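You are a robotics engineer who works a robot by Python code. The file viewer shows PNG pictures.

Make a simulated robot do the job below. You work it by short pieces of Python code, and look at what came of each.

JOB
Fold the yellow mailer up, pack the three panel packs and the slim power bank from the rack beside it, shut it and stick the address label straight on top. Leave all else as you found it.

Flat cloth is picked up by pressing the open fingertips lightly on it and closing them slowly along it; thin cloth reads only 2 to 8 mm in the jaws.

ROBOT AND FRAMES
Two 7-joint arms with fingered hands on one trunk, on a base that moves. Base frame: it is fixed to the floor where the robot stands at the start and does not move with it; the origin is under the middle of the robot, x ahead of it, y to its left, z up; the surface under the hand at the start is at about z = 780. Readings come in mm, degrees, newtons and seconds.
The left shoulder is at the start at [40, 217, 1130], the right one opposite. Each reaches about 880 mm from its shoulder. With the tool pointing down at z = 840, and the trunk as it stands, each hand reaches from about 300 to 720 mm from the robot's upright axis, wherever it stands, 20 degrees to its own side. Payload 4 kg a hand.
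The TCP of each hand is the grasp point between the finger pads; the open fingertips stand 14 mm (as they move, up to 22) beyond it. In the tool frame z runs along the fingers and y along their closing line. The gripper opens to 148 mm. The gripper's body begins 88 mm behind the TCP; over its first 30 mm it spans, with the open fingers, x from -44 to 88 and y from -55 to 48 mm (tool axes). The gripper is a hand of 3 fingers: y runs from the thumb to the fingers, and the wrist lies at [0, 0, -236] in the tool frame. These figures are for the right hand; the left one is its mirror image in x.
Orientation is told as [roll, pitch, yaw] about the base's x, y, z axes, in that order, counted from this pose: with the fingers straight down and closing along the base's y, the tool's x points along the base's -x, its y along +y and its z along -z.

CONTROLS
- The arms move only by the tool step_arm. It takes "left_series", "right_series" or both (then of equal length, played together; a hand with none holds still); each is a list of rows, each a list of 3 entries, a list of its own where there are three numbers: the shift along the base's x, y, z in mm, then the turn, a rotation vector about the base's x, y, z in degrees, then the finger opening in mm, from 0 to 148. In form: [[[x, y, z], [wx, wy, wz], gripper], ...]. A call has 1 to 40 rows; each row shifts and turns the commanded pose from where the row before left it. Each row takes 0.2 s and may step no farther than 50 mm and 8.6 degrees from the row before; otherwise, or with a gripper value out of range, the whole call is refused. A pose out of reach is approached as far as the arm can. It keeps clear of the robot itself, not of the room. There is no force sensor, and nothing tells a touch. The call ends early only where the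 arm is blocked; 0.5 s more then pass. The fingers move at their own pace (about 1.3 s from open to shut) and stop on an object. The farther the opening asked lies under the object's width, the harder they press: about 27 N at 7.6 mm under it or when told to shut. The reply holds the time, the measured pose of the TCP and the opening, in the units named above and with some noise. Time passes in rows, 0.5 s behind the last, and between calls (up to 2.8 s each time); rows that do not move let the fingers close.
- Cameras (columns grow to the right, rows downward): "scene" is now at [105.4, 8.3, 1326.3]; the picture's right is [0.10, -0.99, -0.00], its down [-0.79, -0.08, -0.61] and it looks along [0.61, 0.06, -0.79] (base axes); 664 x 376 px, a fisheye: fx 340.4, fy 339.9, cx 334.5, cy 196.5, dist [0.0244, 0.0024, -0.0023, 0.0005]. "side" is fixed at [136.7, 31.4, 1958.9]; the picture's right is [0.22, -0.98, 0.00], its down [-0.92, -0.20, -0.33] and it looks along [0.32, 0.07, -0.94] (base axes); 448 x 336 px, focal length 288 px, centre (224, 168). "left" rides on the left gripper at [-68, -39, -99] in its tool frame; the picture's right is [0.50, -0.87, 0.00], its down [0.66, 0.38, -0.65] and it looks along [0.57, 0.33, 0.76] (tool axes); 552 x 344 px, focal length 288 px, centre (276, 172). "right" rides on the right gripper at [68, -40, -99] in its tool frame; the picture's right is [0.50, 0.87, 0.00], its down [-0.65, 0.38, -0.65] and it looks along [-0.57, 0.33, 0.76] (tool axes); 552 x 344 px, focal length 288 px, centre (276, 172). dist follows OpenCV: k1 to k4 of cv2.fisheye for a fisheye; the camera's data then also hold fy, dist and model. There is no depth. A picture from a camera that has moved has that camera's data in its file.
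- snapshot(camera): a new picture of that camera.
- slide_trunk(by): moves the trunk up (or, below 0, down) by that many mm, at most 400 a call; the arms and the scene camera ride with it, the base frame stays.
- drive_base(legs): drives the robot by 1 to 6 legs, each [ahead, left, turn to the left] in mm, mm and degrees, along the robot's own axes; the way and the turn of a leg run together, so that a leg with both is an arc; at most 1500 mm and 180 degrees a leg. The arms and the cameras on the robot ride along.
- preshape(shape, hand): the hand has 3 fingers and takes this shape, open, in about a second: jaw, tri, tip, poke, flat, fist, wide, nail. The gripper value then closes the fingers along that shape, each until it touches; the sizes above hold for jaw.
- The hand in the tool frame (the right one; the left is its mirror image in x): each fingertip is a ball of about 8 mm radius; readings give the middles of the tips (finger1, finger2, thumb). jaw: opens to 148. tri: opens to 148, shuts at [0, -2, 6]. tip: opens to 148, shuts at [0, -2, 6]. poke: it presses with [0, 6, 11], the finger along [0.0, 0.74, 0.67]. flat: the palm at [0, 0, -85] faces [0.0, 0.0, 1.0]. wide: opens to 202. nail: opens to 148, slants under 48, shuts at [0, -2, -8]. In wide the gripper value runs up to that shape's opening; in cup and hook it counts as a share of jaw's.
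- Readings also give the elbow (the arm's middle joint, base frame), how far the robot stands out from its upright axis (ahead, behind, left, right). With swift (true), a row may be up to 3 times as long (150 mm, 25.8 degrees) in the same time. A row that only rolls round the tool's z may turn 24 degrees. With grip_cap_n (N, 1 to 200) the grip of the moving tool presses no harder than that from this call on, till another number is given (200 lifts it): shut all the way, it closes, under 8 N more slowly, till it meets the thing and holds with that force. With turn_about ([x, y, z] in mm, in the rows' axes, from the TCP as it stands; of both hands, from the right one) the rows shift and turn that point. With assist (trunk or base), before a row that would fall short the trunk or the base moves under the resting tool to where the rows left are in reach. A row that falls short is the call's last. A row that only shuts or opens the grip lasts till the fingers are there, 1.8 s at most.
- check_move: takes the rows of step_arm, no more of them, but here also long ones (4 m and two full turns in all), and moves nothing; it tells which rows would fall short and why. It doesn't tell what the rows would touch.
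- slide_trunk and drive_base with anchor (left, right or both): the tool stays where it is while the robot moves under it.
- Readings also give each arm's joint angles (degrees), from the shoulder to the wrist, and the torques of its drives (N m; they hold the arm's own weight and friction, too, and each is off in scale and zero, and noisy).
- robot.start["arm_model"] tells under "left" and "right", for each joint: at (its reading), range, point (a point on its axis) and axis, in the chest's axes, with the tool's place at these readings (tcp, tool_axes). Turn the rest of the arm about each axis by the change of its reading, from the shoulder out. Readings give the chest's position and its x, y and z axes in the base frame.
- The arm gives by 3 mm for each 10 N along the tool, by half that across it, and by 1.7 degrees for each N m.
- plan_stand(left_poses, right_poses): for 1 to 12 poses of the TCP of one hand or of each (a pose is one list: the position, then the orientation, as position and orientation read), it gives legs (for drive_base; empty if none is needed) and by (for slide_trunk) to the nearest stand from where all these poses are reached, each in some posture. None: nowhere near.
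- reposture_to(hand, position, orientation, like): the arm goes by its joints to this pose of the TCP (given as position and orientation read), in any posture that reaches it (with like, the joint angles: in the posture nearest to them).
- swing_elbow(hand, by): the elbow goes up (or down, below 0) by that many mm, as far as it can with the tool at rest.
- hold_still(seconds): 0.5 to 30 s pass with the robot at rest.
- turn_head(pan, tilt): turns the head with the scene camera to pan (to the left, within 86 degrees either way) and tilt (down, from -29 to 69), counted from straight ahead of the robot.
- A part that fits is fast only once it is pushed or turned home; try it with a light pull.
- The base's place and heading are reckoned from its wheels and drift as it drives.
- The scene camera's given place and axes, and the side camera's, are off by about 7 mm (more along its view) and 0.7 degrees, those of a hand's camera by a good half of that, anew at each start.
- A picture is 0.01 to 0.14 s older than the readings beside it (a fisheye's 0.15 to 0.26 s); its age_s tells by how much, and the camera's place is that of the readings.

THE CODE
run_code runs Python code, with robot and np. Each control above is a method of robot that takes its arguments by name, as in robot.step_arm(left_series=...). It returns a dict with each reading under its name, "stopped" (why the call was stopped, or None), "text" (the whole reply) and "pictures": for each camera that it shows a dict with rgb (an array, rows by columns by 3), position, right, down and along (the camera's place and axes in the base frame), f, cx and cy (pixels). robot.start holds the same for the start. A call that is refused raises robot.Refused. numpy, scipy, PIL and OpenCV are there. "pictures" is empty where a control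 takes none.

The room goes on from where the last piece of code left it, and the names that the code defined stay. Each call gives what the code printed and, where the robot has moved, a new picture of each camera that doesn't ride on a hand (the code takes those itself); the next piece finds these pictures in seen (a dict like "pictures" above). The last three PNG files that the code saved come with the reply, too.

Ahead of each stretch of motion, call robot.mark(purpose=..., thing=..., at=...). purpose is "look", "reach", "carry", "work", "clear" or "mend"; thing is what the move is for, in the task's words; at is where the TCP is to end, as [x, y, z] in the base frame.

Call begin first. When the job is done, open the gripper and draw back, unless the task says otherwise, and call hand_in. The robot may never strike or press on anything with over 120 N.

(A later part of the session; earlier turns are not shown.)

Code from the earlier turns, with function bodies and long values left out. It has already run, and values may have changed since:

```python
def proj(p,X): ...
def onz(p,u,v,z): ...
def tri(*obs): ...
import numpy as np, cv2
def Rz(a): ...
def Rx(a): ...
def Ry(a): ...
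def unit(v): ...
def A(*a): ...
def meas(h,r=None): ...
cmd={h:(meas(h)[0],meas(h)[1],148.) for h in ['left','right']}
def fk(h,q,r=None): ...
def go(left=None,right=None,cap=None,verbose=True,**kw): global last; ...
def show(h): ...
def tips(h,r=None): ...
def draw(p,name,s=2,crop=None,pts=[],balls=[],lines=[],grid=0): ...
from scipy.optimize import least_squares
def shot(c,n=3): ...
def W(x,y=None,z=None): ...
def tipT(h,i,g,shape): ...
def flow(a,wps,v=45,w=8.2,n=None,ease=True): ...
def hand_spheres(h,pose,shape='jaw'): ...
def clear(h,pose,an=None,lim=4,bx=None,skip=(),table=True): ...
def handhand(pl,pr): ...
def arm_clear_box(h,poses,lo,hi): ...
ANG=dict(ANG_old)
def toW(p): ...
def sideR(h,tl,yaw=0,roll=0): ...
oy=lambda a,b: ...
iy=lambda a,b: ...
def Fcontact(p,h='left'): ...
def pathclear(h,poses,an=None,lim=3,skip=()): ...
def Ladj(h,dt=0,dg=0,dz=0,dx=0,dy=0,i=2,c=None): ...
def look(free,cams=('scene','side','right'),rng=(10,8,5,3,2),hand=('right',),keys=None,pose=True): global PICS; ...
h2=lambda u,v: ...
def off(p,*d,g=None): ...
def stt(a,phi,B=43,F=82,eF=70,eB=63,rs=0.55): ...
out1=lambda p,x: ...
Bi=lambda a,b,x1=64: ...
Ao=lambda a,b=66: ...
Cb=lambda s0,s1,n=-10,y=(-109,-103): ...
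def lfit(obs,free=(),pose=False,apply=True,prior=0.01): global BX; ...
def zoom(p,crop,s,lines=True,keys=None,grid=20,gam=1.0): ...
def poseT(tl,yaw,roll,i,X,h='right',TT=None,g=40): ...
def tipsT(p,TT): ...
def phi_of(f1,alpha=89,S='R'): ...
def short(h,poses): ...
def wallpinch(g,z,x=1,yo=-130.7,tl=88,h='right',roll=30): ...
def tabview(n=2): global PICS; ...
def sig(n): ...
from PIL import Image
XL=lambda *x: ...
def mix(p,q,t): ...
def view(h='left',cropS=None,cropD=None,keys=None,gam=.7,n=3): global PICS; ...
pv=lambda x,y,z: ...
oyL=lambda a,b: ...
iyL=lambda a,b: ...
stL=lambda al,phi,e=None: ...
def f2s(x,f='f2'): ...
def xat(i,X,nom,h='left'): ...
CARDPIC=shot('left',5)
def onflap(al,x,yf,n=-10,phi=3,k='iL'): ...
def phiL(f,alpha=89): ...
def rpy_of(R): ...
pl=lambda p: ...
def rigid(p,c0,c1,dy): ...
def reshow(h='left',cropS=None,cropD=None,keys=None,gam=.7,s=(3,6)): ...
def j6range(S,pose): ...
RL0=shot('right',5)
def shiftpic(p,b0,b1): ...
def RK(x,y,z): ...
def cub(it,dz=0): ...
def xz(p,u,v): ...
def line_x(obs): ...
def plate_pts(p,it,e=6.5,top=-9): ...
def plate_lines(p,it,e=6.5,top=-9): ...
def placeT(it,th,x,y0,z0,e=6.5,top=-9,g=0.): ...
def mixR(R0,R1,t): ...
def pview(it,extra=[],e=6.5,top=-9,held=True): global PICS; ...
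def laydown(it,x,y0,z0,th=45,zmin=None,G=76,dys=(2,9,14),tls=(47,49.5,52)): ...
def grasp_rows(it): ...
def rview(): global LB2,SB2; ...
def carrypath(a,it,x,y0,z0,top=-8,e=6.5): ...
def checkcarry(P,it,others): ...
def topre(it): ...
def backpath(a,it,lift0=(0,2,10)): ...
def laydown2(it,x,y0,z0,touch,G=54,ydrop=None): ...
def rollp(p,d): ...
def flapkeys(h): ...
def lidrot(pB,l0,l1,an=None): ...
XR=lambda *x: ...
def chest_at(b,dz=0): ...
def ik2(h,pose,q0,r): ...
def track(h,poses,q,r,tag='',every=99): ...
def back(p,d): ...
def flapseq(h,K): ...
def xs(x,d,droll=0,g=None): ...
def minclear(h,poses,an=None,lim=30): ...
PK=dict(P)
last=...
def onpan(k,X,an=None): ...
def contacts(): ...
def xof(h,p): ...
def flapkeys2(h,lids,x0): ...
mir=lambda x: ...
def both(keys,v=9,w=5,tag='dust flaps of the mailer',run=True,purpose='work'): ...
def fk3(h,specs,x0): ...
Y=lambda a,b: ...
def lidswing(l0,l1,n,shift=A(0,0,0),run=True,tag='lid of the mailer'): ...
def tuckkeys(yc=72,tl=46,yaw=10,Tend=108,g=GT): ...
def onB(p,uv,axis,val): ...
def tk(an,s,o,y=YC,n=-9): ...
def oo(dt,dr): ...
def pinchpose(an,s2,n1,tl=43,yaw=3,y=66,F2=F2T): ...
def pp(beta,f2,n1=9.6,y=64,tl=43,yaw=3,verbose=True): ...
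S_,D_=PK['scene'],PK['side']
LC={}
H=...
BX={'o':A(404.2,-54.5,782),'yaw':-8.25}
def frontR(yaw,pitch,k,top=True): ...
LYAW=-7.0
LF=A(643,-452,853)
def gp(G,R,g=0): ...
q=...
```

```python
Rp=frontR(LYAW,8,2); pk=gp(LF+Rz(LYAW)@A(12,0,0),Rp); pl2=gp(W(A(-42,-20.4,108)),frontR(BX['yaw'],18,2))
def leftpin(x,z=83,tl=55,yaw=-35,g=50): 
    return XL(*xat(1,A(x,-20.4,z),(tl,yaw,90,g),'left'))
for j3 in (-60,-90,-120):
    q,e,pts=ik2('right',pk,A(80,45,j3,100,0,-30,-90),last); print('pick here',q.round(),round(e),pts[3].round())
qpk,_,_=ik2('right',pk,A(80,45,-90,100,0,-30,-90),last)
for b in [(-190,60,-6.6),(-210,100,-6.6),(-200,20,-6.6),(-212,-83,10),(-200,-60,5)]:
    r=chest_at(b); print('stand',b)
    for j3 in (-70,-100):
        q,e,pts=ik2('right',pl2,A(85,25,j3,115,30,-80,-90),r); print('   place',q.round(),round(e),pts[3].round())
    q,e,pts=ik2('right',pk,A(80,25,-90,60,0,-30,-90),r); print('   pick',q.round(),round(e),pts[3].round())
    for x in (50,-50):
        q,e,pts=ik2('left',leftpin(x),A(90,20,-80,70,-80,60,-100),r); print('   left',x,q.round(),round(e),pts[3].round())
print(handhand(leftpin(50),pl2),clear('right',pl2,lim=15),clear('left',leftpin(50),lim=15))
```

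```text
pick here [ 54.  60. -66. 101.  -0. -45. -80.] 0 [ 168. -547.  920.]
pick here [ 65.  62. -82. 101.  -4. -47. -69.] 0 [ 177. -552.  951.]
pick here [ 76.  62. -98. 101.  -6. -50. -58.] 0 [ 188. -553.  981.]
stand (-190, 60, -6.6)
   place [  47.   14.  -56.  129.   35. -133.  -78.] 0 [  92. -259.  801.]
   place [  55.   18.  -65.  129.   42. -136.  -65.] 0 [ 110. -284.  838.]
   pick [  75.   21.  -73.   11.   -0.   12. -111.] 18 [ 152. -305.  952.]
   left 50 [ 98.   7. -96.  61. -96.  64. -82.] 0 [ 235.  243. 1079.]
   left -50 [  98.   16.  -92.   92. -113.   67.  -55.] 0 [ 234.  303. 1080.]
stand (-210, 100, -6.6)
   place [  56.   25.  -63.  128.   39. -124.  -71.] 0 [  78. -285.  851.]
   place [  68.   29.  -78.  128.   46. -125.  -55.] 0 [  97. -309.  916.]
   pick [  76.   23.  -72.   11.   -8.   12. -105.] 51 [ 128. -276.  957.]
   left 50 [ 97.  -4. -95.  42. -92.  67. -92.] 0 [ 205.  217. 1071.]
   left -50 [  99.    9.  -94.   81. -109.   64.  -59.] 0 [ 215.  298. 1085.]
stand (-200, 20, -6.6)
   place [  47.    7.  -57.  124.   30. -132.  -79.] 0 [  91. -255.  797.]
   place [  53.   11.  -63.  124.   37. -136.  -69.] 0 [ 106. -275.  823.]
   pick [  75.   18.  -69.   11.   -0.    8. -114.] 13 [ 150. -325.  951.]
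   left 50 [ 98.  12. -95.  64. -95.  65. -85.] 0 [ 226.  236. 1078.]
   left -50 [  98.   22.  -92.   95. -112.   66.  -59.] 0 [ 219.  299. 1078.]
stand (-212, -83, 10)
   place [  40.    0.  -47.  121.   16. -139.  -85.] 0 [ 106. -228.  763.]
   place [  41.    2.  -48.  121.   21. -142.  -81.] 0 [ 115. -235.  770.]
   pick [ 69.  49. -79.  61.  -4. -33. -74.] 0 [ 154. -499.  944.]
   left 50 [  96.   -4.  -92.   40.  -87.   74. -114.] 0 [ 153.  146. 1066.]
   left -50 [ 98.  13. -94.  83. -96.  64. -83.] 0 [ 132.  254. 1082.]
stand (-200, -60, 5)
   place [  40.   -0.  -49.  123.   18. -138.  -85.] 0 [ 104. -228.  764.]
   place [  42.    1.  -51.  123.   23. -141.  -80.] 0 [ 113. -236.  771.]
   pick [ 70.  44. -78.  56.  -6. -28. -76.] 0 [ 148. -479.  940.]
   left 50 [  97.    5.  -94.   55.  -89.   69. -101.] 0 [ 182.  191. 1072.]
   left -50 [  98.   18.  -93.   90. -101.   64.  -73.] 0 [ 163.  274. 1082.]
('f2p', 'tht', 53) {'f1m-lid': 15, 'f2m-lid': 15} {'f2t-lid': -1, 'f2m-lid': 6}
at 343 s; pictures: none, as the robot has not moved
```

```python
def labpose(C,yaw,phi,psi,gy,gin=12,g=0):
    """C: middle of the label's far edge; label tilted by phi (near end up); hand turned psi to the left in the label's plane; grip gy left of its middle"""
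    RL=Rz(yaw)@Ry(phi); G=C+RL@A(-(117-gin),gy,0); R=RL@Rz(psi)@frontR(0,0,2); return gp(G,R,g)
FARP=LF+Rz(LYAW)@A(117,0,0); FARB=W(A(58.5,-20.4,76))
def rigidbase(p,b0,b1):
    R=Rz(b1[2]-b0[2]); return (R@(p[0]-A(b0[0],b0[1],0))+A(b1[0],b1[1],0),R@p[1],p[2])
o=last['robot x, y, heading']
for psi,gy in ((0,0),(15,-8)):
  pk=labpose(FARP,LYAW,0,psi,gy); pk=(pk[0],Rz(LYAW+psi)@Ry(8)@frontR(0,0,2),0); pl2=labpose(FARB,BX['yaw'],18,psi,gy)
  qpk,e,pts=ik2('right',pk,A(85,60,-105,100,-5,-40,-50),last); print('psi',psi,'pick',qpk.round(),pts[3].round())
  for b in [(-240,90,-20),(-250,160,-20),(-210,200,-30),(-230,240,-25),(-260,130,-6.6),(-250,200,-12)]:
    r=chest_at(b); up=rigidbase((pk[0]+A(-50,0,60),pk[1],0),o,b)
    q=qpk.copy(); em=0; m6=999
    for p in flow(up,[pl2],v=30): q,e,pts=ik2('right',p,q,r); em=max(em,e); m6=min(m6,abs(q[5]))
    ql,el,_=ik2('left',leftpin(50),A(90,20,-80,70,-80,60,-100),r)
    print('  ',b,'R',q.round().astype(int).tolist(),round(em),'min|j6|',round(m6),'elb',pts[3].round(),'L',ql.round().astype(int).tolist(),round(el))
```

```text
psi 0 pick [  82.   61. -107.  101.   -7.  -51.  -53.] [ 194. -552.  995.]
   (-240, 90, -20) R [86, 13, -98, 110, 42, -102, -53] 0 min|j6| 60 elb [  46. -299. 1002.] L [98, 18, -96, 58, -96, 65, -83] 0
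   (-250, 160, -20) R [89, 22, -101, 110, 37, -89, -58] 0 min|j6| 59 elb [   6. -279. 1019.] L [96, 2, -95, 31, -92, 69, -96] 0
   (-210, 200, -30) R [90, 19, -102, 110, 33, -81, -61] 0 min|j6| 58 elb [ -20. -262. 1024.] L [98, 19, -98, 60, -103, 64, -68] 0
   (-230, 240, -25) R [91, 27, -105, 109, 31, -74, -63] 0 min|j6| 58 elb [ -39. -245. 1033.] L [95, -9, -94, 12, -92, 71, -101] 1
   (-260, 130, -6.6) R [87, 33, -100, 118, 42, -103, -50] 0 min|j6| 61 elb [  55. -300. 1012.] L [94, -17, -89, 11, -91, 71, -112] 28
   (-250, 200, -12) R [90, 37, -103, 117, 35, -88, -57] 0 min|j6| 59 elb [   6. -277. 1025.] L [94, -18, -90, 11, -93, 68, -104] 34
psi 15 pick [ 75.  66. -96.  92. -41. -20. -43.] [ 164. -564.  982.]
   (-240, 90, -20) R [93, 22, -107, 112, 27, -71, -57] 0 min|j6| 27 elb [  15. -349. 1040.] L [98, 18, -96, 58, -96, 65, -83] 0
   (-250, 160, -20) R [95, 30, -111, 110, 21, -58, -60] 0 min|j6| 26 elb [ -29. -318. 1053.] L [96, 2, -95, 31, -92, 69, -96] 0
   (-210, 200, -30) R [96, 26, -112, 108, 16, -49, -62] 0 min|j6| 25 elb [ -55. -293. 1058.] L [98, 19, -98, 60, -103, 64, -68] 0
   (-230, 240, -25) R [98, 34, -115, 106, 12, -42, -62] 0 min|j6| 25 elb [ -73. -271. 1063.] L [95, -9, -94, 12, -92, 71, -101] 1
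   (-260, 130, -6.6) R [94, 43, -110, 120, 25, -71, -56] 0 min|j6| 28 elb [  15. -348. 1043.] L [94, -17, -89, 11, -91, 71, -112] 28
   (-250, 200, -12) R [97, 45, -113, 115, 18, -56, -60] 0 min|j6| 26 elb [ -35. -313. 1054.] L [94, -18, -90, 11, -93, 68, -104] 34
at 343 s; pictures: none, as the robot has not moved
```

```python
ANG.update(B=90.7,lid=89.3,T=89,dL=89,dR=89)
pre=(A(548,-436,888),frontR(LYAW,12,2),40.)
for j3 in (-90,-105):
    qpre,e,pts=ik2('right',pre,A(82,65,j3,115,-7,-55,-50),last); print(qpre.round(),round(e),pts[3].round())
c0=cmd['right']; lift=flow(c0,[off(c0,0,-25,35,g=70),toW((A(0,-60,205),sideR('right',40,-8,150),40.))],v=45)
q1=track('right',lift,last['right_joint angles'],last,'lift')
for t in np.linspace(0,1,11):
    p,R,pts=fk('right',q1+(qpre-q1)*t); nm,X,r=hand_spheres('right',(p,R,40))
    a,b=lift[-1][0],pre[0]; s=np.clip((p-a)@(b-a)/((b-a)@(b-a)),0,1)
    print(round(t,1),p.round(),R[:,2].round(2),'dev',np.linalg.norm(p-a-s*(b-a)).round(),'lowest',(X[:,2]-r).min().round(),arm_clear_box('right',[(p,R,40)],A(635,-530,780),A(795,-395,856)),min(clear('right',(p,R,40),lim=200,table=False).values(),default=200))
```

```text
[ 81.  75. -99. 126.   9. -61. -66.] 0 [ 113. -583. 1007.]
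[  88.   74. -108.  126.    7.  -62.  -63.] 0 [ 117. -583. 1018.]
  right lift 3 [87, 52, -62, 129, -94, 72, -20] err 0 step 8 elb [243, -525, 1032]
0.0 [ 396. -114.  987.] [ 0.21  0.74 -0.64] dev 0.0 lowest 964.0 ('f1p', 321) 99
0.1 [391. -99. 996.] [ 0.17  0.83 -0.53] dev 18.0 lowest 971.0 ('f1p', 332) 99
0.2 [ 396.  -91. 1009.] [ 0.17  0.91 -0.39] dev 32.0 lowest 983.0 ('wrist', 325) 99
0.3 [ 411.  -93. 1025.] [ 0.23  0.94 -0.24] dev 46.0 lowest 994.0 ('wrist', 308) 99
0.4 [ 437. -106. 1036.] [ 0.33  0.94 -0.1 ] dev 65.0 lowest 999.0 ('wrist', 293) 99
0.5 [ 470. -133. 1040.] [ 0.48  0.88 -0.  ] dev 88.0 lowest 982.0 ('cam', 272) 99
0.6 [ 507. -173. 1033.] [0.65 0.76 0.06] dev 103.0 lowest 961.0 ('f1p', 235) 99
0.7 [ 539. -227. 1012.] [0.81 0.59 0.06] dev 105.0 lowest 940.0 ('f1p', 181) 99
0.8 [ 560. -292.  978.] [0.93 0.37 0.  ] dev 90.0 lowest 920.0 ('f1m', 127) 99
0.9 [ 564. -363.  935.] [ 0.99  0.13 -0.09] dev 54.0 lowest 896.0 ('f1t', 80) 99
1.0 [ 548. -436.  888.] [ 0.97 -0.12 -0.21] dev 0.0 lowest 859.0 ('f2t', 74) 99
at 343 s; pictures: none, as the robot has not moved
```

```python
t=short('right',lift); print(t)
if t.startswith('every'):
    robot.mark(purpose='reach',thing='address label',at=pre[0].tolist()); go(right=lift)
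    try:
        last=robot.reposture_to(hand='right',position=pre[0].tolist(),orientation=rpy_of(pre[1]).tolist(),like=qpre.tolist())
        cmd['right']=pre; show('right'); print(last['stopped'])
    except robot.Refused as ex: print('refused',ex)
    PL1={c:shot(c,4) for c in('scene','side','right')}
    LAB=[LC[k] for k in('FL','FR','BR','BL','FL')]
    draw(PL1['right'],'a.png',2,lines=[LAB],grid=20)
    Image.fromarray(zoom(PL1['scene'],(440,40,664,200),5,False,gam=.8)).save('b.png')
```

```text
every row is in reach
right t 344.0 pos [ 394.2 -115.6  986.9] err [-1.4 -1.7 -0.1] rpy [-49.9, -0.1, 163.8] dang 0.2 gap 39.7 tips [[23.1, 13.3, 5.9], [-22.6, 12.8, 5.6], [-0.2, -28.3, 5.9]] q [86.8, 52.4, -61.0, 130.0, -94.0, 72.1, -19.9]
right t 347.9 pos [ 547.5 -438.6  886.7] err [-0.5 -2.6 -1.3] rpy [-78.0, 0.1, 82.9] dang 0.1 gap 38.5 tips [[23.7, 13.8, 6.0], [-24.1, 13.8, 6.3], [-0.2, -28.3, 5.9]] q [85.1, 75.1, -103.4, 126.8, 9.1, -61.7, -65.3]
None
at 348 s; pictures: scene, side, a.png, b.png
```

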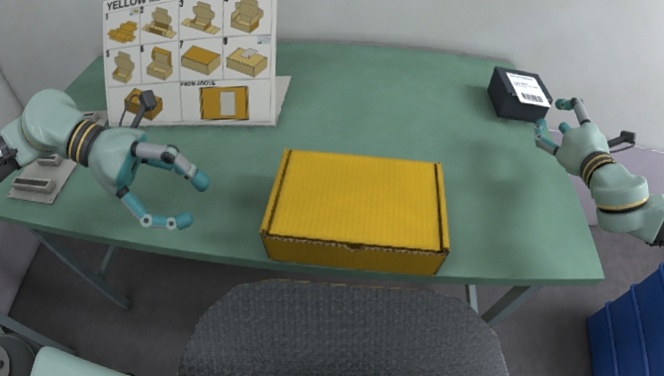

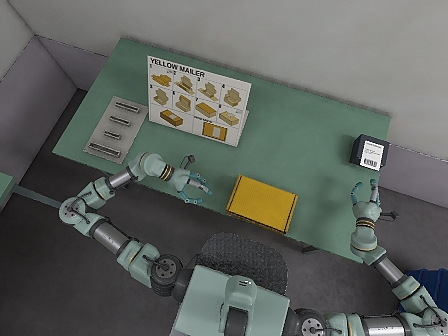

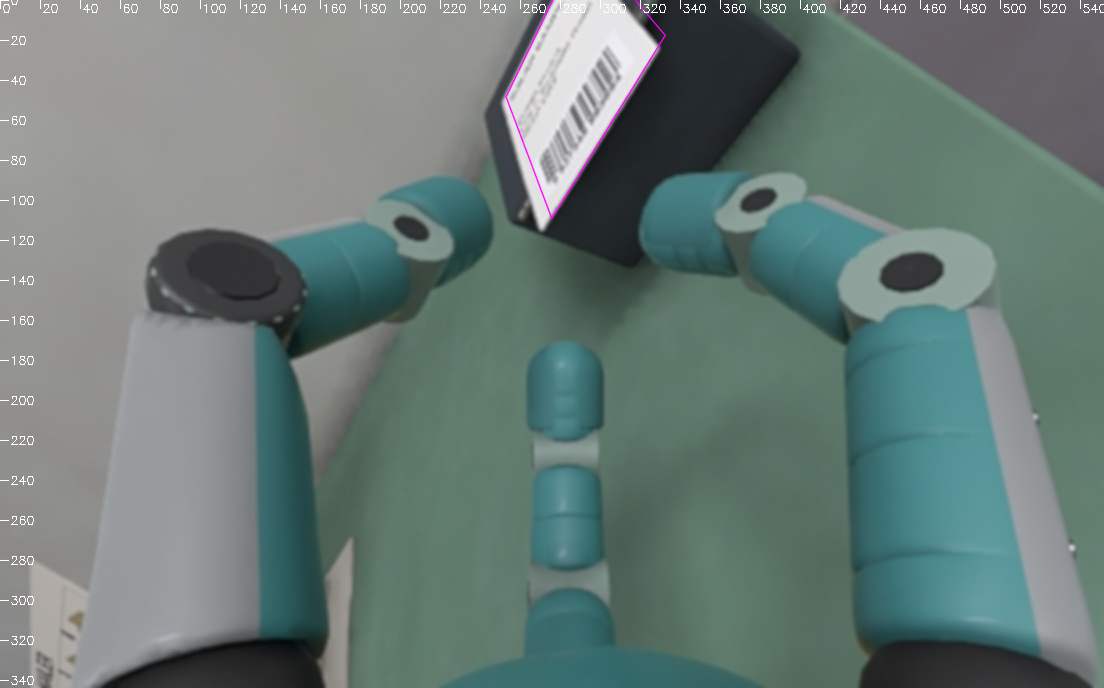

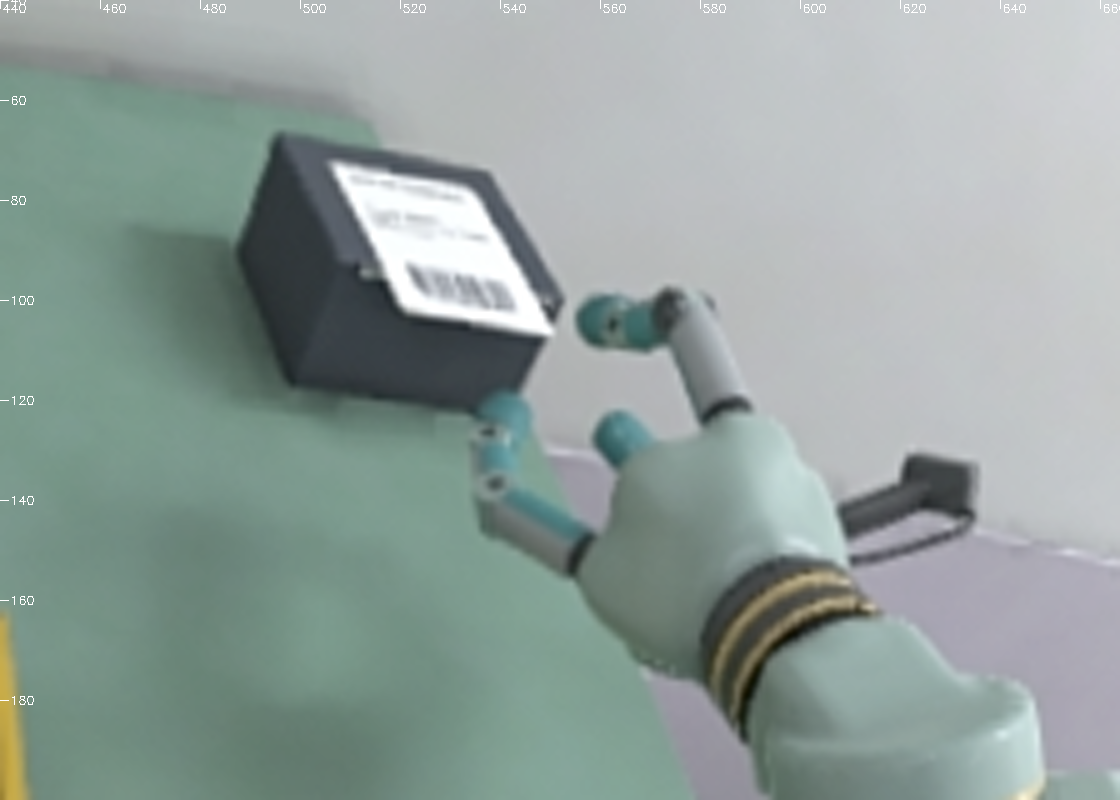

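```python
Image.fromarray(zoom(PL1['right'],(230,0,410,140),7,False,gam=.7,grid=10)).save('a.png')
def labcorners(c,yaw,pitch=0,roll=0,L=117,Wd=76):
    R=Rz(yaw)@Ry(pitch)@Rx(roll); return {k:c+R@A(a*L,b*Wd/2,0) for k,(a,b) in dict(FL=(0,1),FR=(0,-1),BR=(1,-1),BL=(1,1)).items()}
OBS=[(PL1['right'],'FL',(271,116),1),(PL1['right'],'FR',(329.5,24),1),(PL1['right'],'BL',(251,50),1),
 (S_,'BL',(505.2,73.3),1),(S_,'BR',(534.3,78.3),1),(S_,'FR',(550.3,108.3),1),(S_,'FL',(519.3,103.3),1),
 (D_,'BL',(365.2,140.3),1.5),(D_,'BR',(384.2,145.9),1.5),(D_,'FR',(378.8,171.3),1.5),(D_,'FL',(359.9,165),1.5)]
def f(x):
    C=labcorners(x[:3],x[3],0,0,x[4],x[5]); return np.concatenate([(proj(p,C[k])-uv)*w for p,k,uv,w in OBS])
so=least_squares(f,A(643,-452,853,-7,117,76)); print(so.x.round(1),so.fun.round(1))
for z in (850,852,854):
    print(z,[onz(PL1['right'],*uv,z).round(1).tolist() for uv in ((271,116),(329.5,24),(251,50))])
for i,q in enumerate(tips('right')): print(i,proj(PL1['right'],q).round(1))
```

```text
[ 639.1 -447.9  854.1   -7.4  119.3   77.3] [-0.7 -0.2 -0.  -0.5  0.7 -0.4 -0.3 -0.2 -0.8  0.1 -0.   0.3  0.  -0.3
 -0.2  0.2 -0.9  0.5 -0.6  0.7 -0.9  0.9]
850 [[651.3, -406.7, 850.0], [641.8, -485.9, 850.0], [777.8, -421.1, 850.0]]
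852 [[647.2, -408.3, 852.0], [637.9, -485.9, 852.0], [771.2, -422.5, 852.0]]
854 [[643.0, -410.0, 854.0], [634.0, -486.0, 854.0], [764.5, -423.8, 854.0]]
0 [343.5 109.6]
1 [285.7 180.5]
2 [230.1 109.3]
at 348 s; pictures: a.png
```

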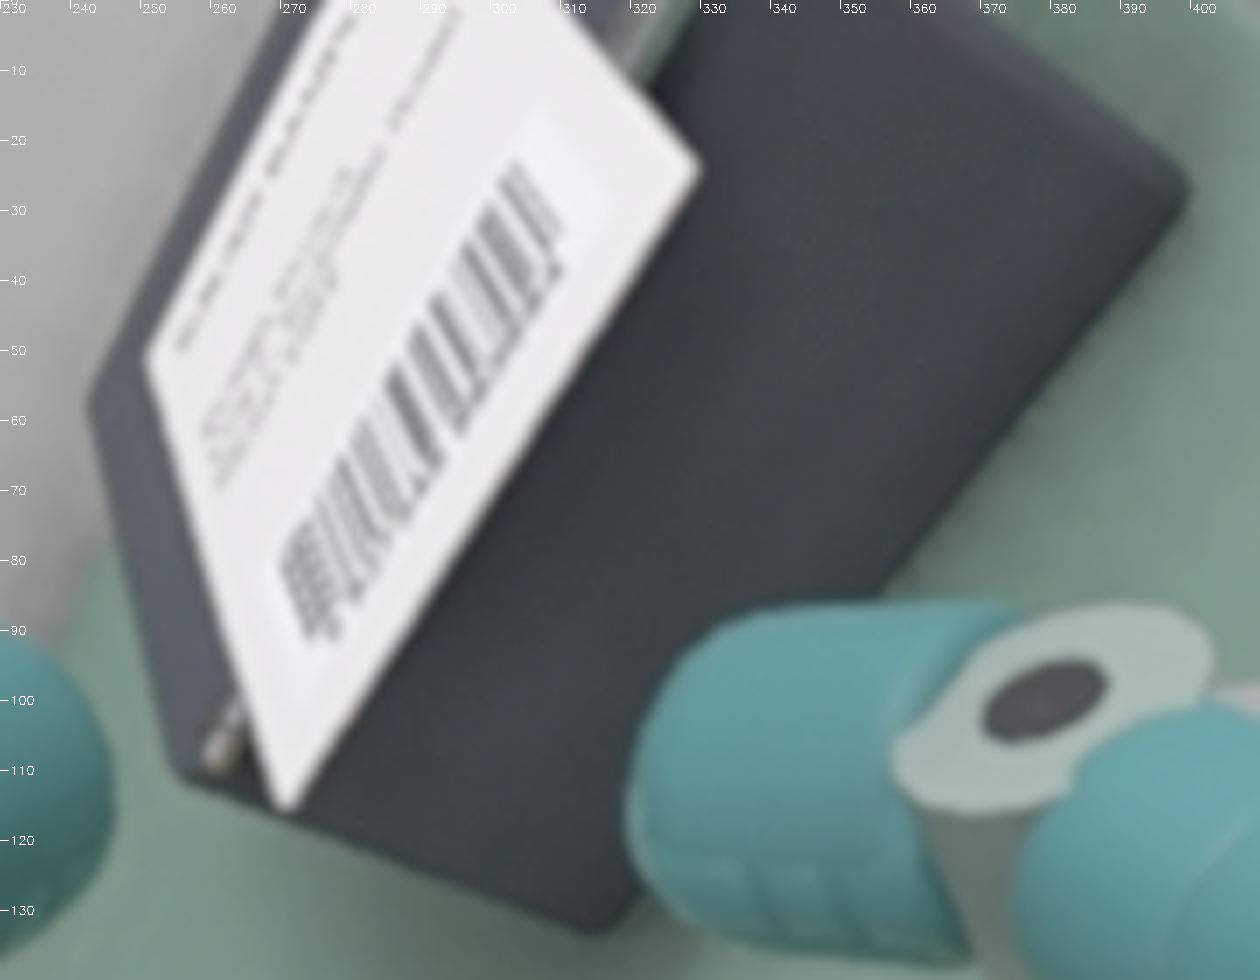

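```python
LF=A(639.3,-448,854); LYAW=-7.4
m=meas('right'); cmd['right']=(m[0]+A(0.3,0.8,0.3),cmd['right'][1],40.)
Rg=frontR(LYAW,5,2); G=LF+Rz(LYAW)@A(12,0,-4.5); grip=gp(G,Rg,30.)
path=flow(cmd['right'],[(grip[0]-40*Rg[:,2]+A(0,0,1),Rg,30.)],v=25)+[(grip[0]-d*Rg[:,2],Rg,30.) for d in (24,10,0)]
t=short('right',path); print(len(path),t,min((hand_spheres('right',p)[1][:,2]-hand_spheres('right',p)[2]).min() for p in path))
if t.startswith('every'):
    robot.mark(purpose='reach',thing='address label',at=grip[0].tolist()); go(right=path)
    PL2={c:shot(c,3) for c in('scene','right')}
    C=labcorners(LF,LYAW,0,0,119,77); LAB=[C[k] for k in('FL','FR','BR','BL','FL')]
    draw(PL2['right'],'a.png',2,lines=[LAB],grid=20,balls=tips('right'))
    draw(PL2['scene'],'b.png',7,crop=(470,50,600,150),lines=[LAB],balls=tips('right'))
    print([(Rz(-LYAW)@(q-LF)).round(1).tolist() for q in tips('right')])
```

```text
6 every row is in reach 812.9577438644735
right t 350.1 pos [ 645.2 -446.6  851.2] err [0.1 2.2 1.2] rpy [-84.8, 0.0, 82.8] dang 0.3 gap 30.8 tips [[18.8, 10.7, 6.1], [-19.7, 11.3, 5.3], [-0.6, -23.6, 5.6]] q [76.7, 61.3, -101.2, 103.0, -10.5, -54.6, -51.7]
[[10.8, -16.6, -14.0], [9.9, 21.9, -14.5], [13.4, 2.8, 20.2]]
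at 350 s; pictures: scene, side, a.png, b.png
```

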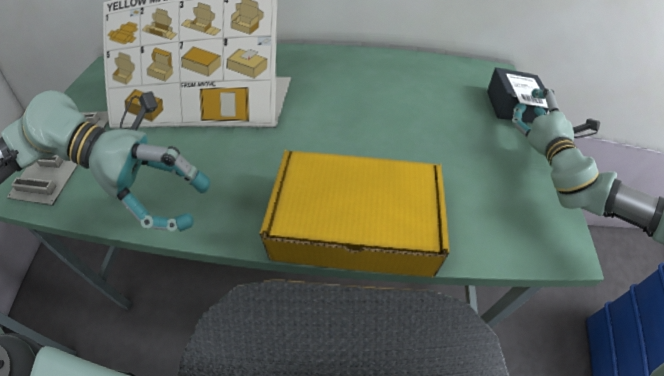

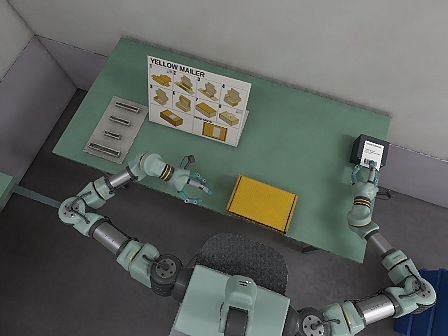

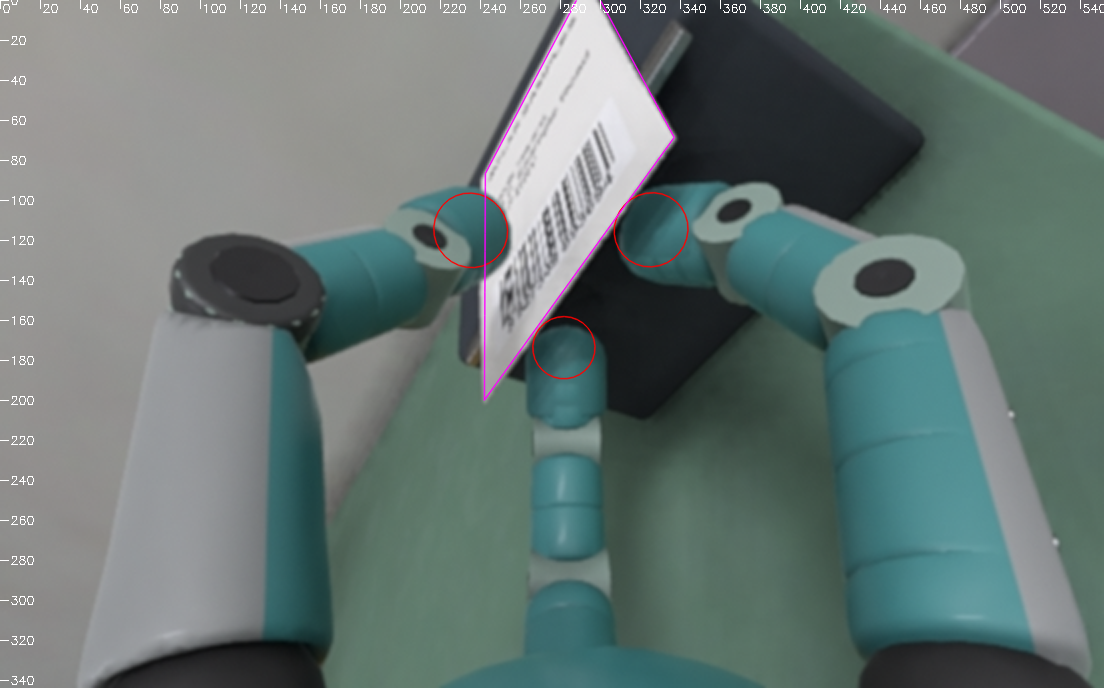

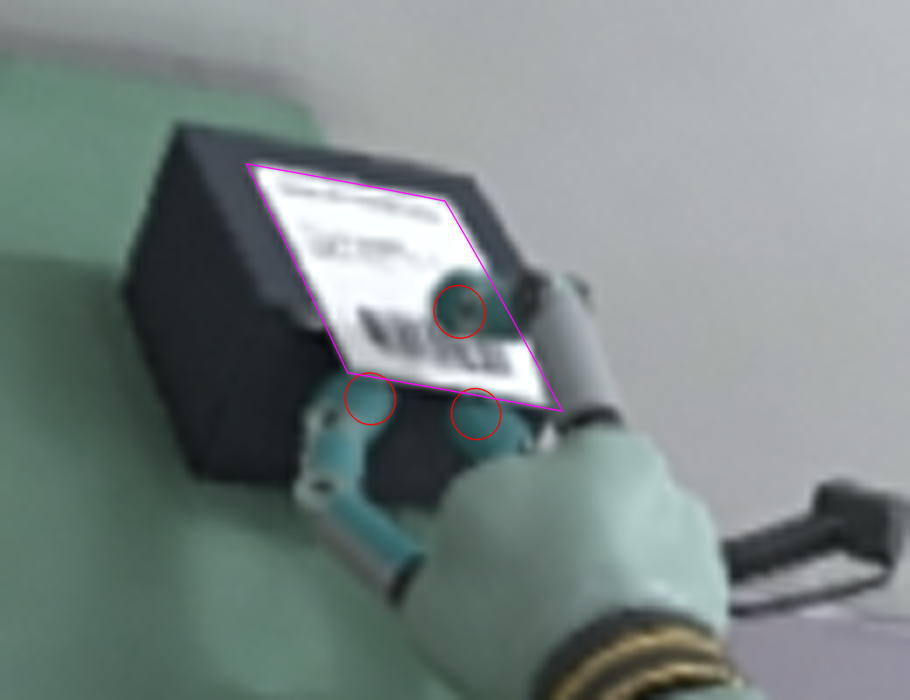

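```python
c0=cmd['right']
robot.mark(purpose='reach',thing='address label (pinch)',at=c0[0].tolist())
go(right=[(c0[0],c0[1],0.)],cap=12)
PL3={c:shot(c,3) for c in('scene','right')}
draw(PL3['right'],'a.png',2,lines=[LAB],grid=20,balls=tips('right'))
draw(PL3['scene'],'b.png',7,crop=(470,50,600,150),lines=[LAB])
print([(Rz(-LYAW)@(q-LF)).round(1).tolist() for q in tips('right')],last['right_joint torques'])
```

```text
right t 352.1 pos [ 645.9 -447.1  850.6] err [0.8 1.7 0.6] rpy [-84.9, 0.0, 82.8] dang 0.2 gap 2.1 tips [[5.7, 2.0, 4.4], [-5.7, 1.3, 5.0], [0.1, -9.8, 5.8]] q [76.7, 61.2, -101.2, 102.9, -10.5, -54.5, -51.7]
[[10.7, -3.9, -5.8], [11.3, 7.5, -5.1], [13.1, 1.7, 5.8]] [10.59, 2.88, 5.59, 0.84, -0.44, -0.15, -0.13]
at 352 s; pictures: scene, side, a.png, b.png
```

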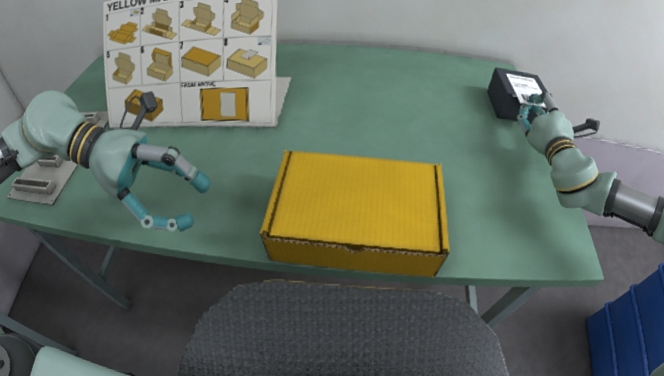

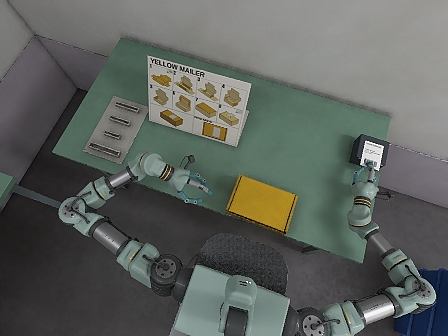

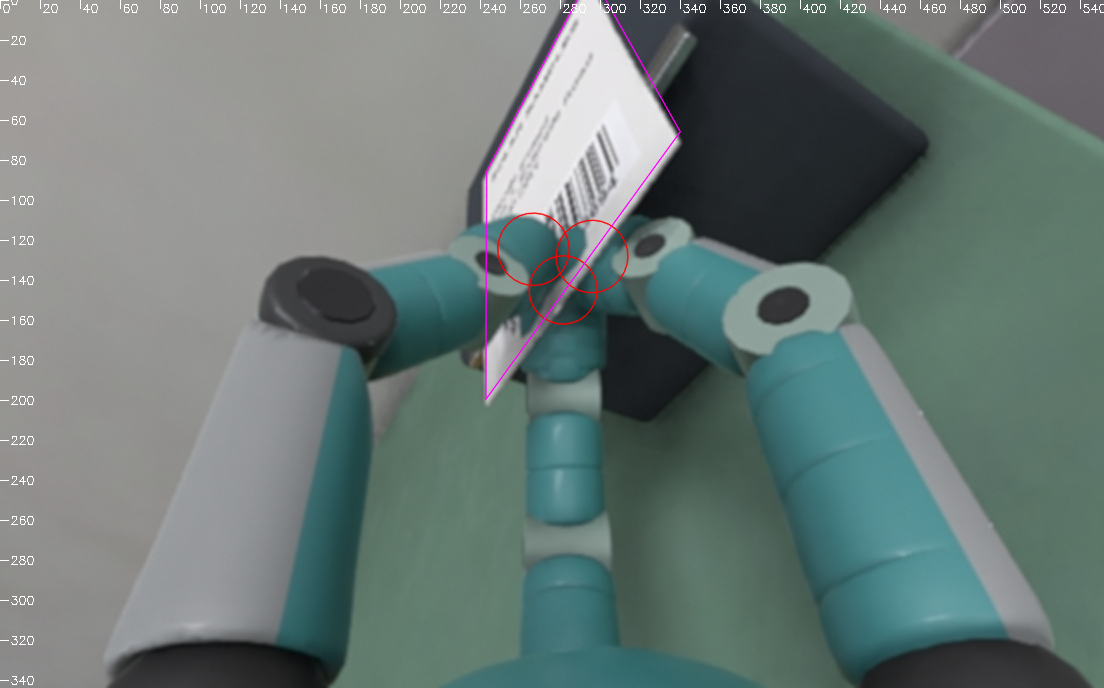

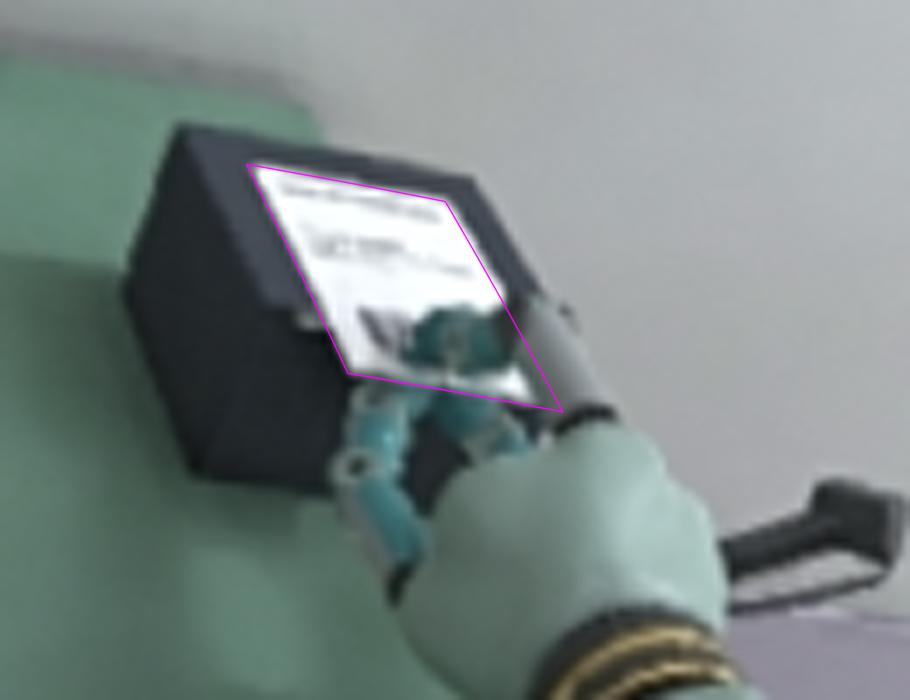

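```python
c0=cmd['right']; RLy=Rz(LYAW)
path=[(c0[0]+RLy@A(*d),c0[1],0.) for d in ((-2,0,3),(-6,0,8),(-12,0,16),(-20,0,26))]
robot.mark(purpose='carry',thing='address label (peel off)',at=path[-1][0].tolist())
go(right=path)
PL4={c:shot(c,3) for c in('scene','right','side')}
d=RLy@A(-20,0,26); draw(PL4['right'],'a.png',2,lines=[LAB,[q+d for q in LAB]],grid=20)
draw(PL4['scene'],'b.png',7,crop=(470,40,600,150),lines=[[q+d for q in LAB]])
print([(Rz(-LYAW)@(q-LF)).round(1).tolist() for q in tips('right')],last['right_joint torques'])
```

```text
right t 353.4 pos [ 625.3 -445.7  876.8] err [0.1 0.5 0.8] rpy [-84.8, 0.0, 82.8] dang 0.3 gap 1.8 tips [[5.7, 2.0, 4.4], [-6.1, 1.5, 5.0], [-0.2, -9.7, 5.2]] q [79.3, 64.8, -100.9, 109.6, -5.6, -56.6, -55.6]
[[-10.0, -5.2, 20.4], [-9.4, 6.6, 20.9], [-8.1, 0.7, 32.0]] [11.9, 2.71, 7.19, 1.05, -0.81, -0.41, -0.22]
at 353 s; pictures: scene, side, a.png, b.png
```

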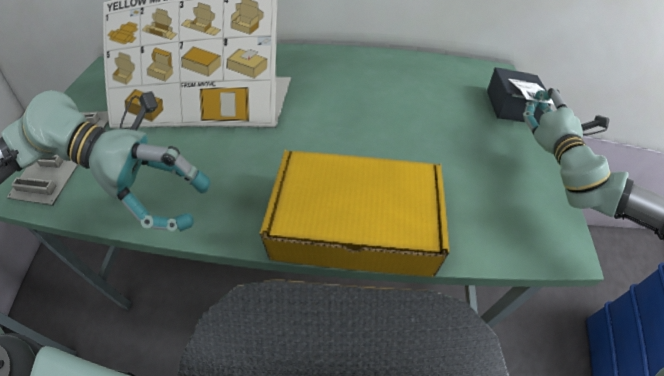

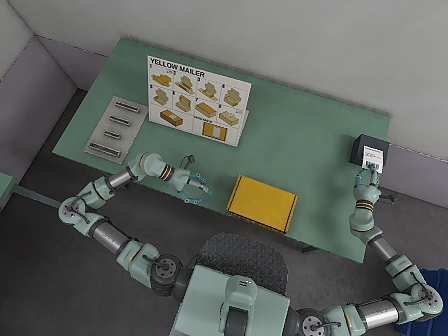

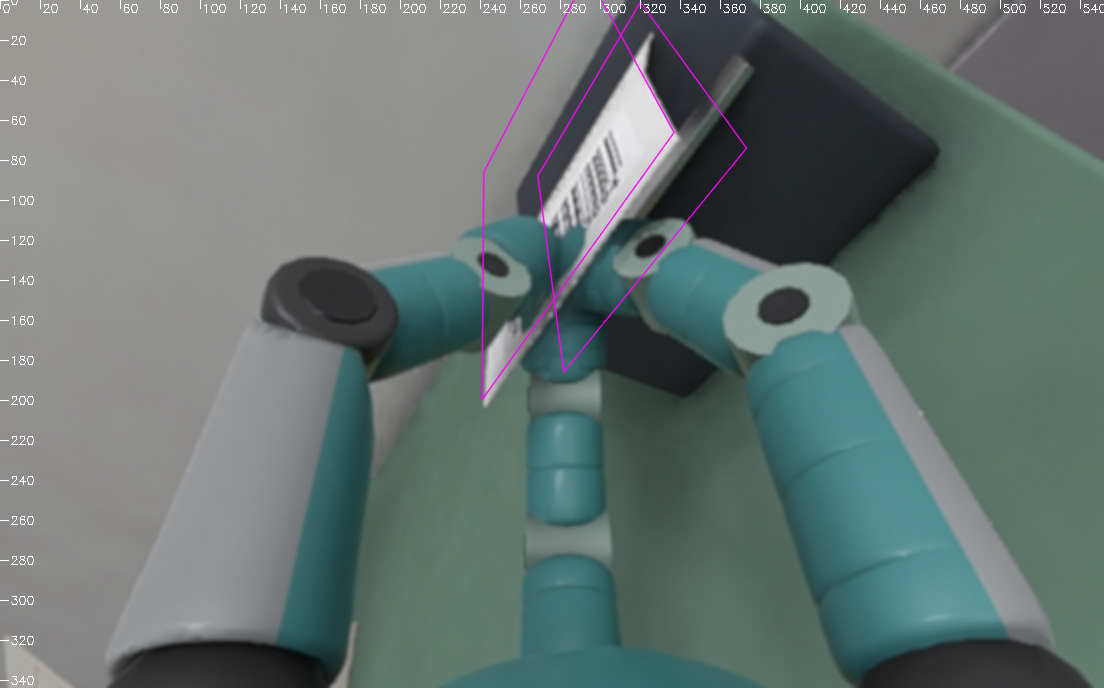

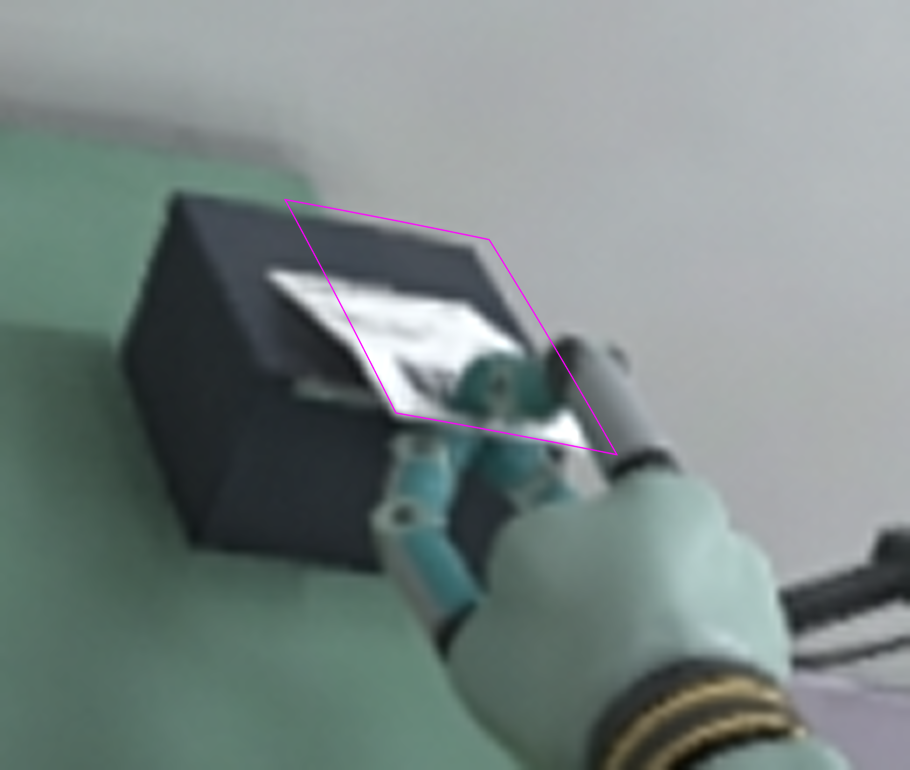

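```python
c0=cmd['right']
path=[(c0[0]+RLy@A(*d),c0[1],0.) for d in ((-4,0,12),(-12,1,28),(-24,4,46),(-40,10,64),(-56,18,78))]
t=short('right',path); print(t)
robot.mark(purpose='carry',thing='address label',at=path[-1][0].tolist())
go(right=path)
PL5={c:shot(c,4) for c in('scene','right','side')}
draw(PL5['right'],'a.png',2,grid=20)
Image.fromarray(zoom(PL5['scene'],(470,30,620,150),7,False,gam=.8,grid=10)).save('b.png')
Image.fromarray(zoom(PL5['side'],(340,125,400,200),12,False,gam=.8,grid=10)).save('c.png')
```

```text
every row is in reach
right t 354.9 pos [ 571.9 -417.5  955.4] err [-0.1  3.6  1.4] rpy [-84.6, -0.1, 82.8] dang 0.5 gap 1.7 tips [[5.7, 2.0, 4.4], [-6.1, 1.5, 5.0], [-0.2, -9.7, 5.2]] q [89.9, 71.3, -100.8, 126.9, 12.0, -66.4, -64.8]
at 355 s; pictures: scene, side, a.png, b.png, c.png
```

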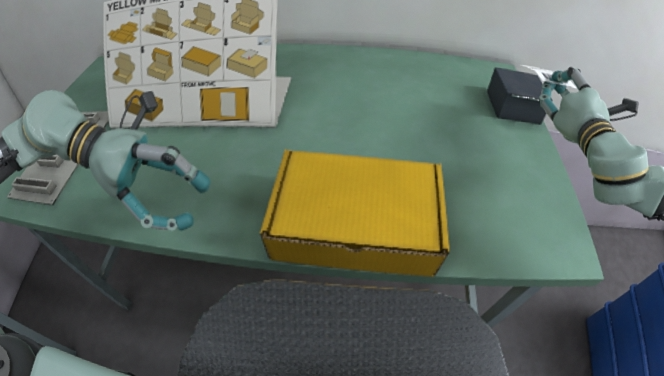

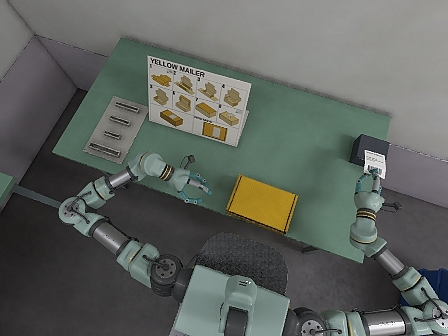

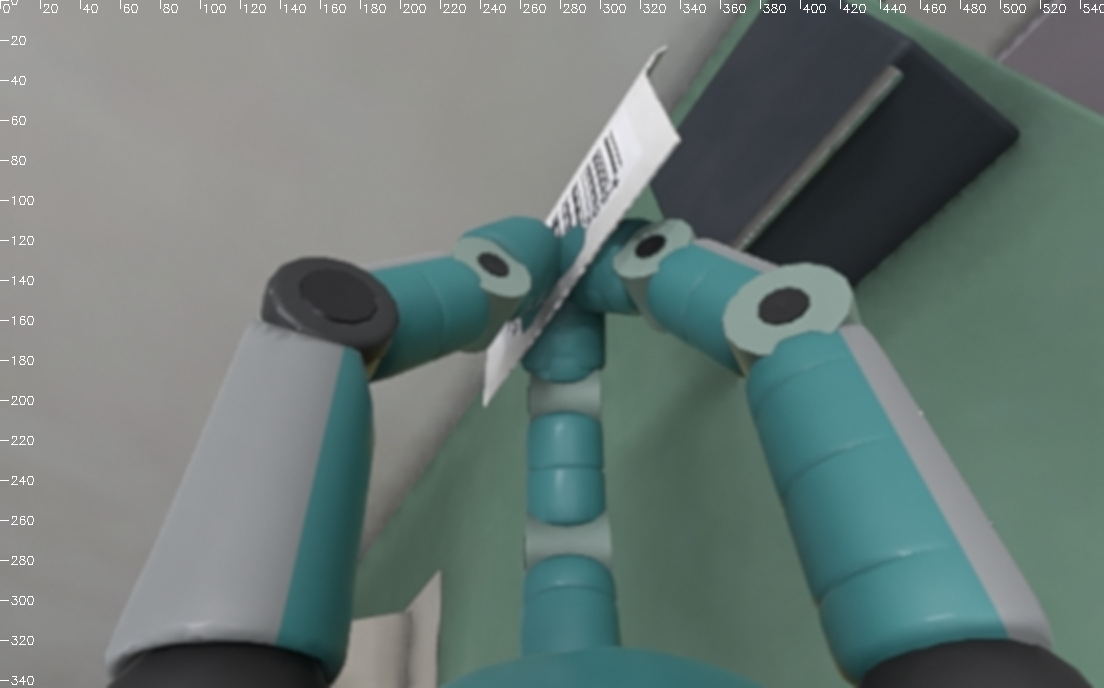

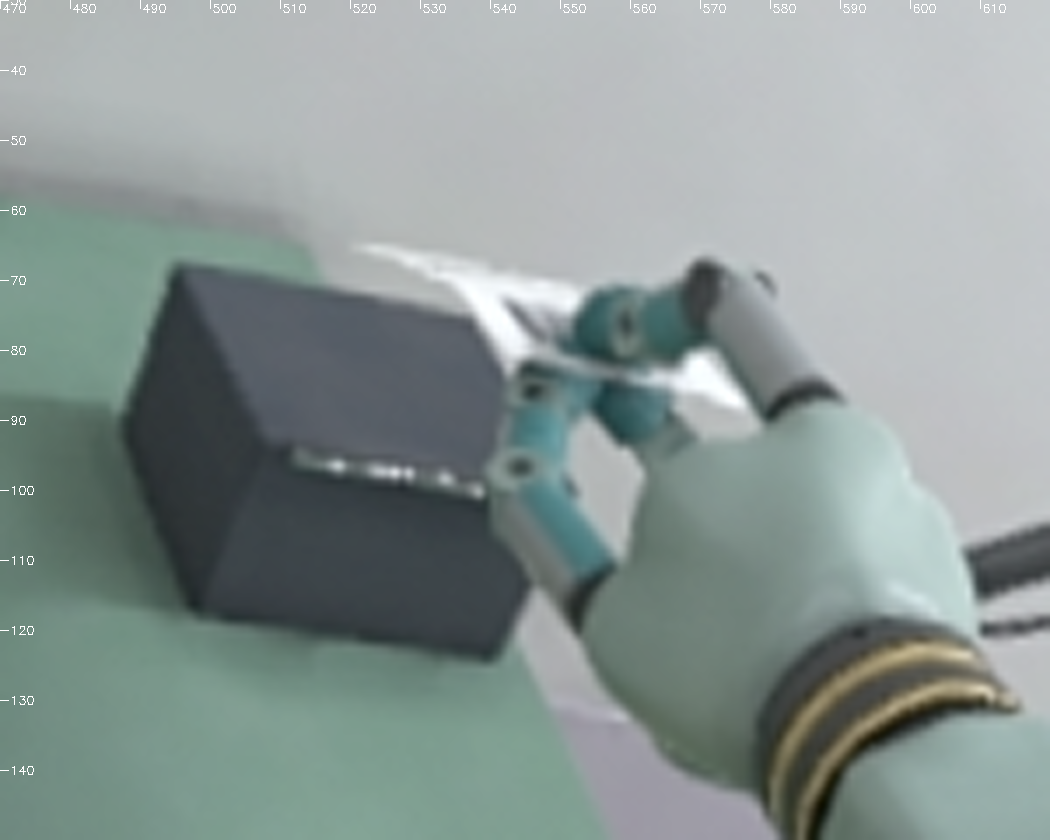

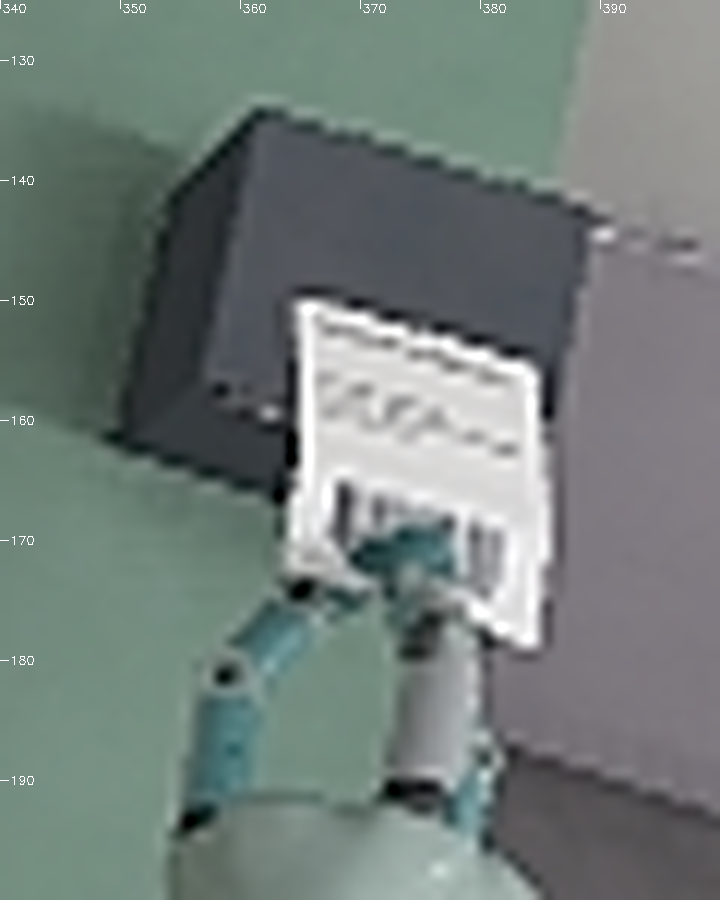

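```python
Image.fromarray(zoom(PL5['right'],(290,10,360,90),12,False,gam=1,grid=10)).save('a.png')
LL,LW=118.5,76.5
def labpts(pose,x):
    """x: front-edge middle (ahead,left,up from the TCP in the hand's level axes), yaw, roll, three pitches, first length"""
    H=pose[1]@frontR(0,0,2).T; c=pose[0]+H@x[:3]; R0=H@Rz(x[3])@Rx(x[4]); out={}
    Ls=[x[8],(LL-x[8])/2,(LL-x[8])/2]
    for j in range(4):
        out['L%d'%j]=c+R0@A(0,LW/2,0); out['R%d'%j]=c-R0@A(0,LW/2,0); out['M%d'%j]=c
        if j<3: c=c+R0@Ry(x[5+j])@A(Ls[j],0,0)
    return out
def labline(Q): return [[Q[k] for k in('L0','L1','L2','L3','R3','R2','R1','R0','L0')],[Q['L1'],Q['R1']],[Q['L2'],Q['R2']]]
m5=meas('right')
OBS=[(PL5['right'],'R0',(339.5,70),1),(PL5['right'],'L0',(242.5,203),1),(PL5['right'],'R1',(322.5,39),1),(PL5['right'],'R2',(327,26),.5),(PL5['right'],'R3',(333,23.5),1),
 (PL5['scene'],'L3',(520,65),1),(PL5['scene'],'L1',(535,71),.5),(PL5['scene'],'R0',(576.5,88.5),1),
 (PL5['side'],'L3',(364.3,149.3),1),(PL5['side'],'R3',(385,155.7),1),(PL5['side'],'R0',(384.7,179.3),1)]
f=lambda x:np.concatenate([(proj(p,labpts(m5,x)[k])-uv)*w for p,k,uv,w in OBS])
so=least_squares(f,A(-5,-2,4,0,0,-4,20,28,39.5)); XLAB=so.x; print(so.x.round(1),so.fun.round(1))
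Q=labpts(m5,XLAB); print({k:v.round(1).tolist() for k,v in Q.items() if k[0]=='M'})
draw(PL5['right'],'b.png',4,crop=(220,0,380,220),lines=labline(Q))
draw(PL5['scene'],'c.png',9,crop=(500,50,600,110),lines=labline(Q))
```

```text
[-7.  -3.8  2.   1.1  0.4 -2.4 13.1 18.7 34.6] [ 0.  -0.1 -0.2  0.3 -0.  -0.2 -0.4  0.4  0.6 -0.8 -2.8 -1.   0.3  0.4
  0.4  0.4 -0.2  0.4 -1.1  0.  -0.8  0.6]
{'M0': [564.7, -420.4, 958.0], 'M1': [599.1, -424.1, 956.2], 'M2': [638.6, -428.2, 943.0], 'M3': [676.7, -432.1, 925.8]}
at 355 s; pictures: a.png, b.png, c.png
```

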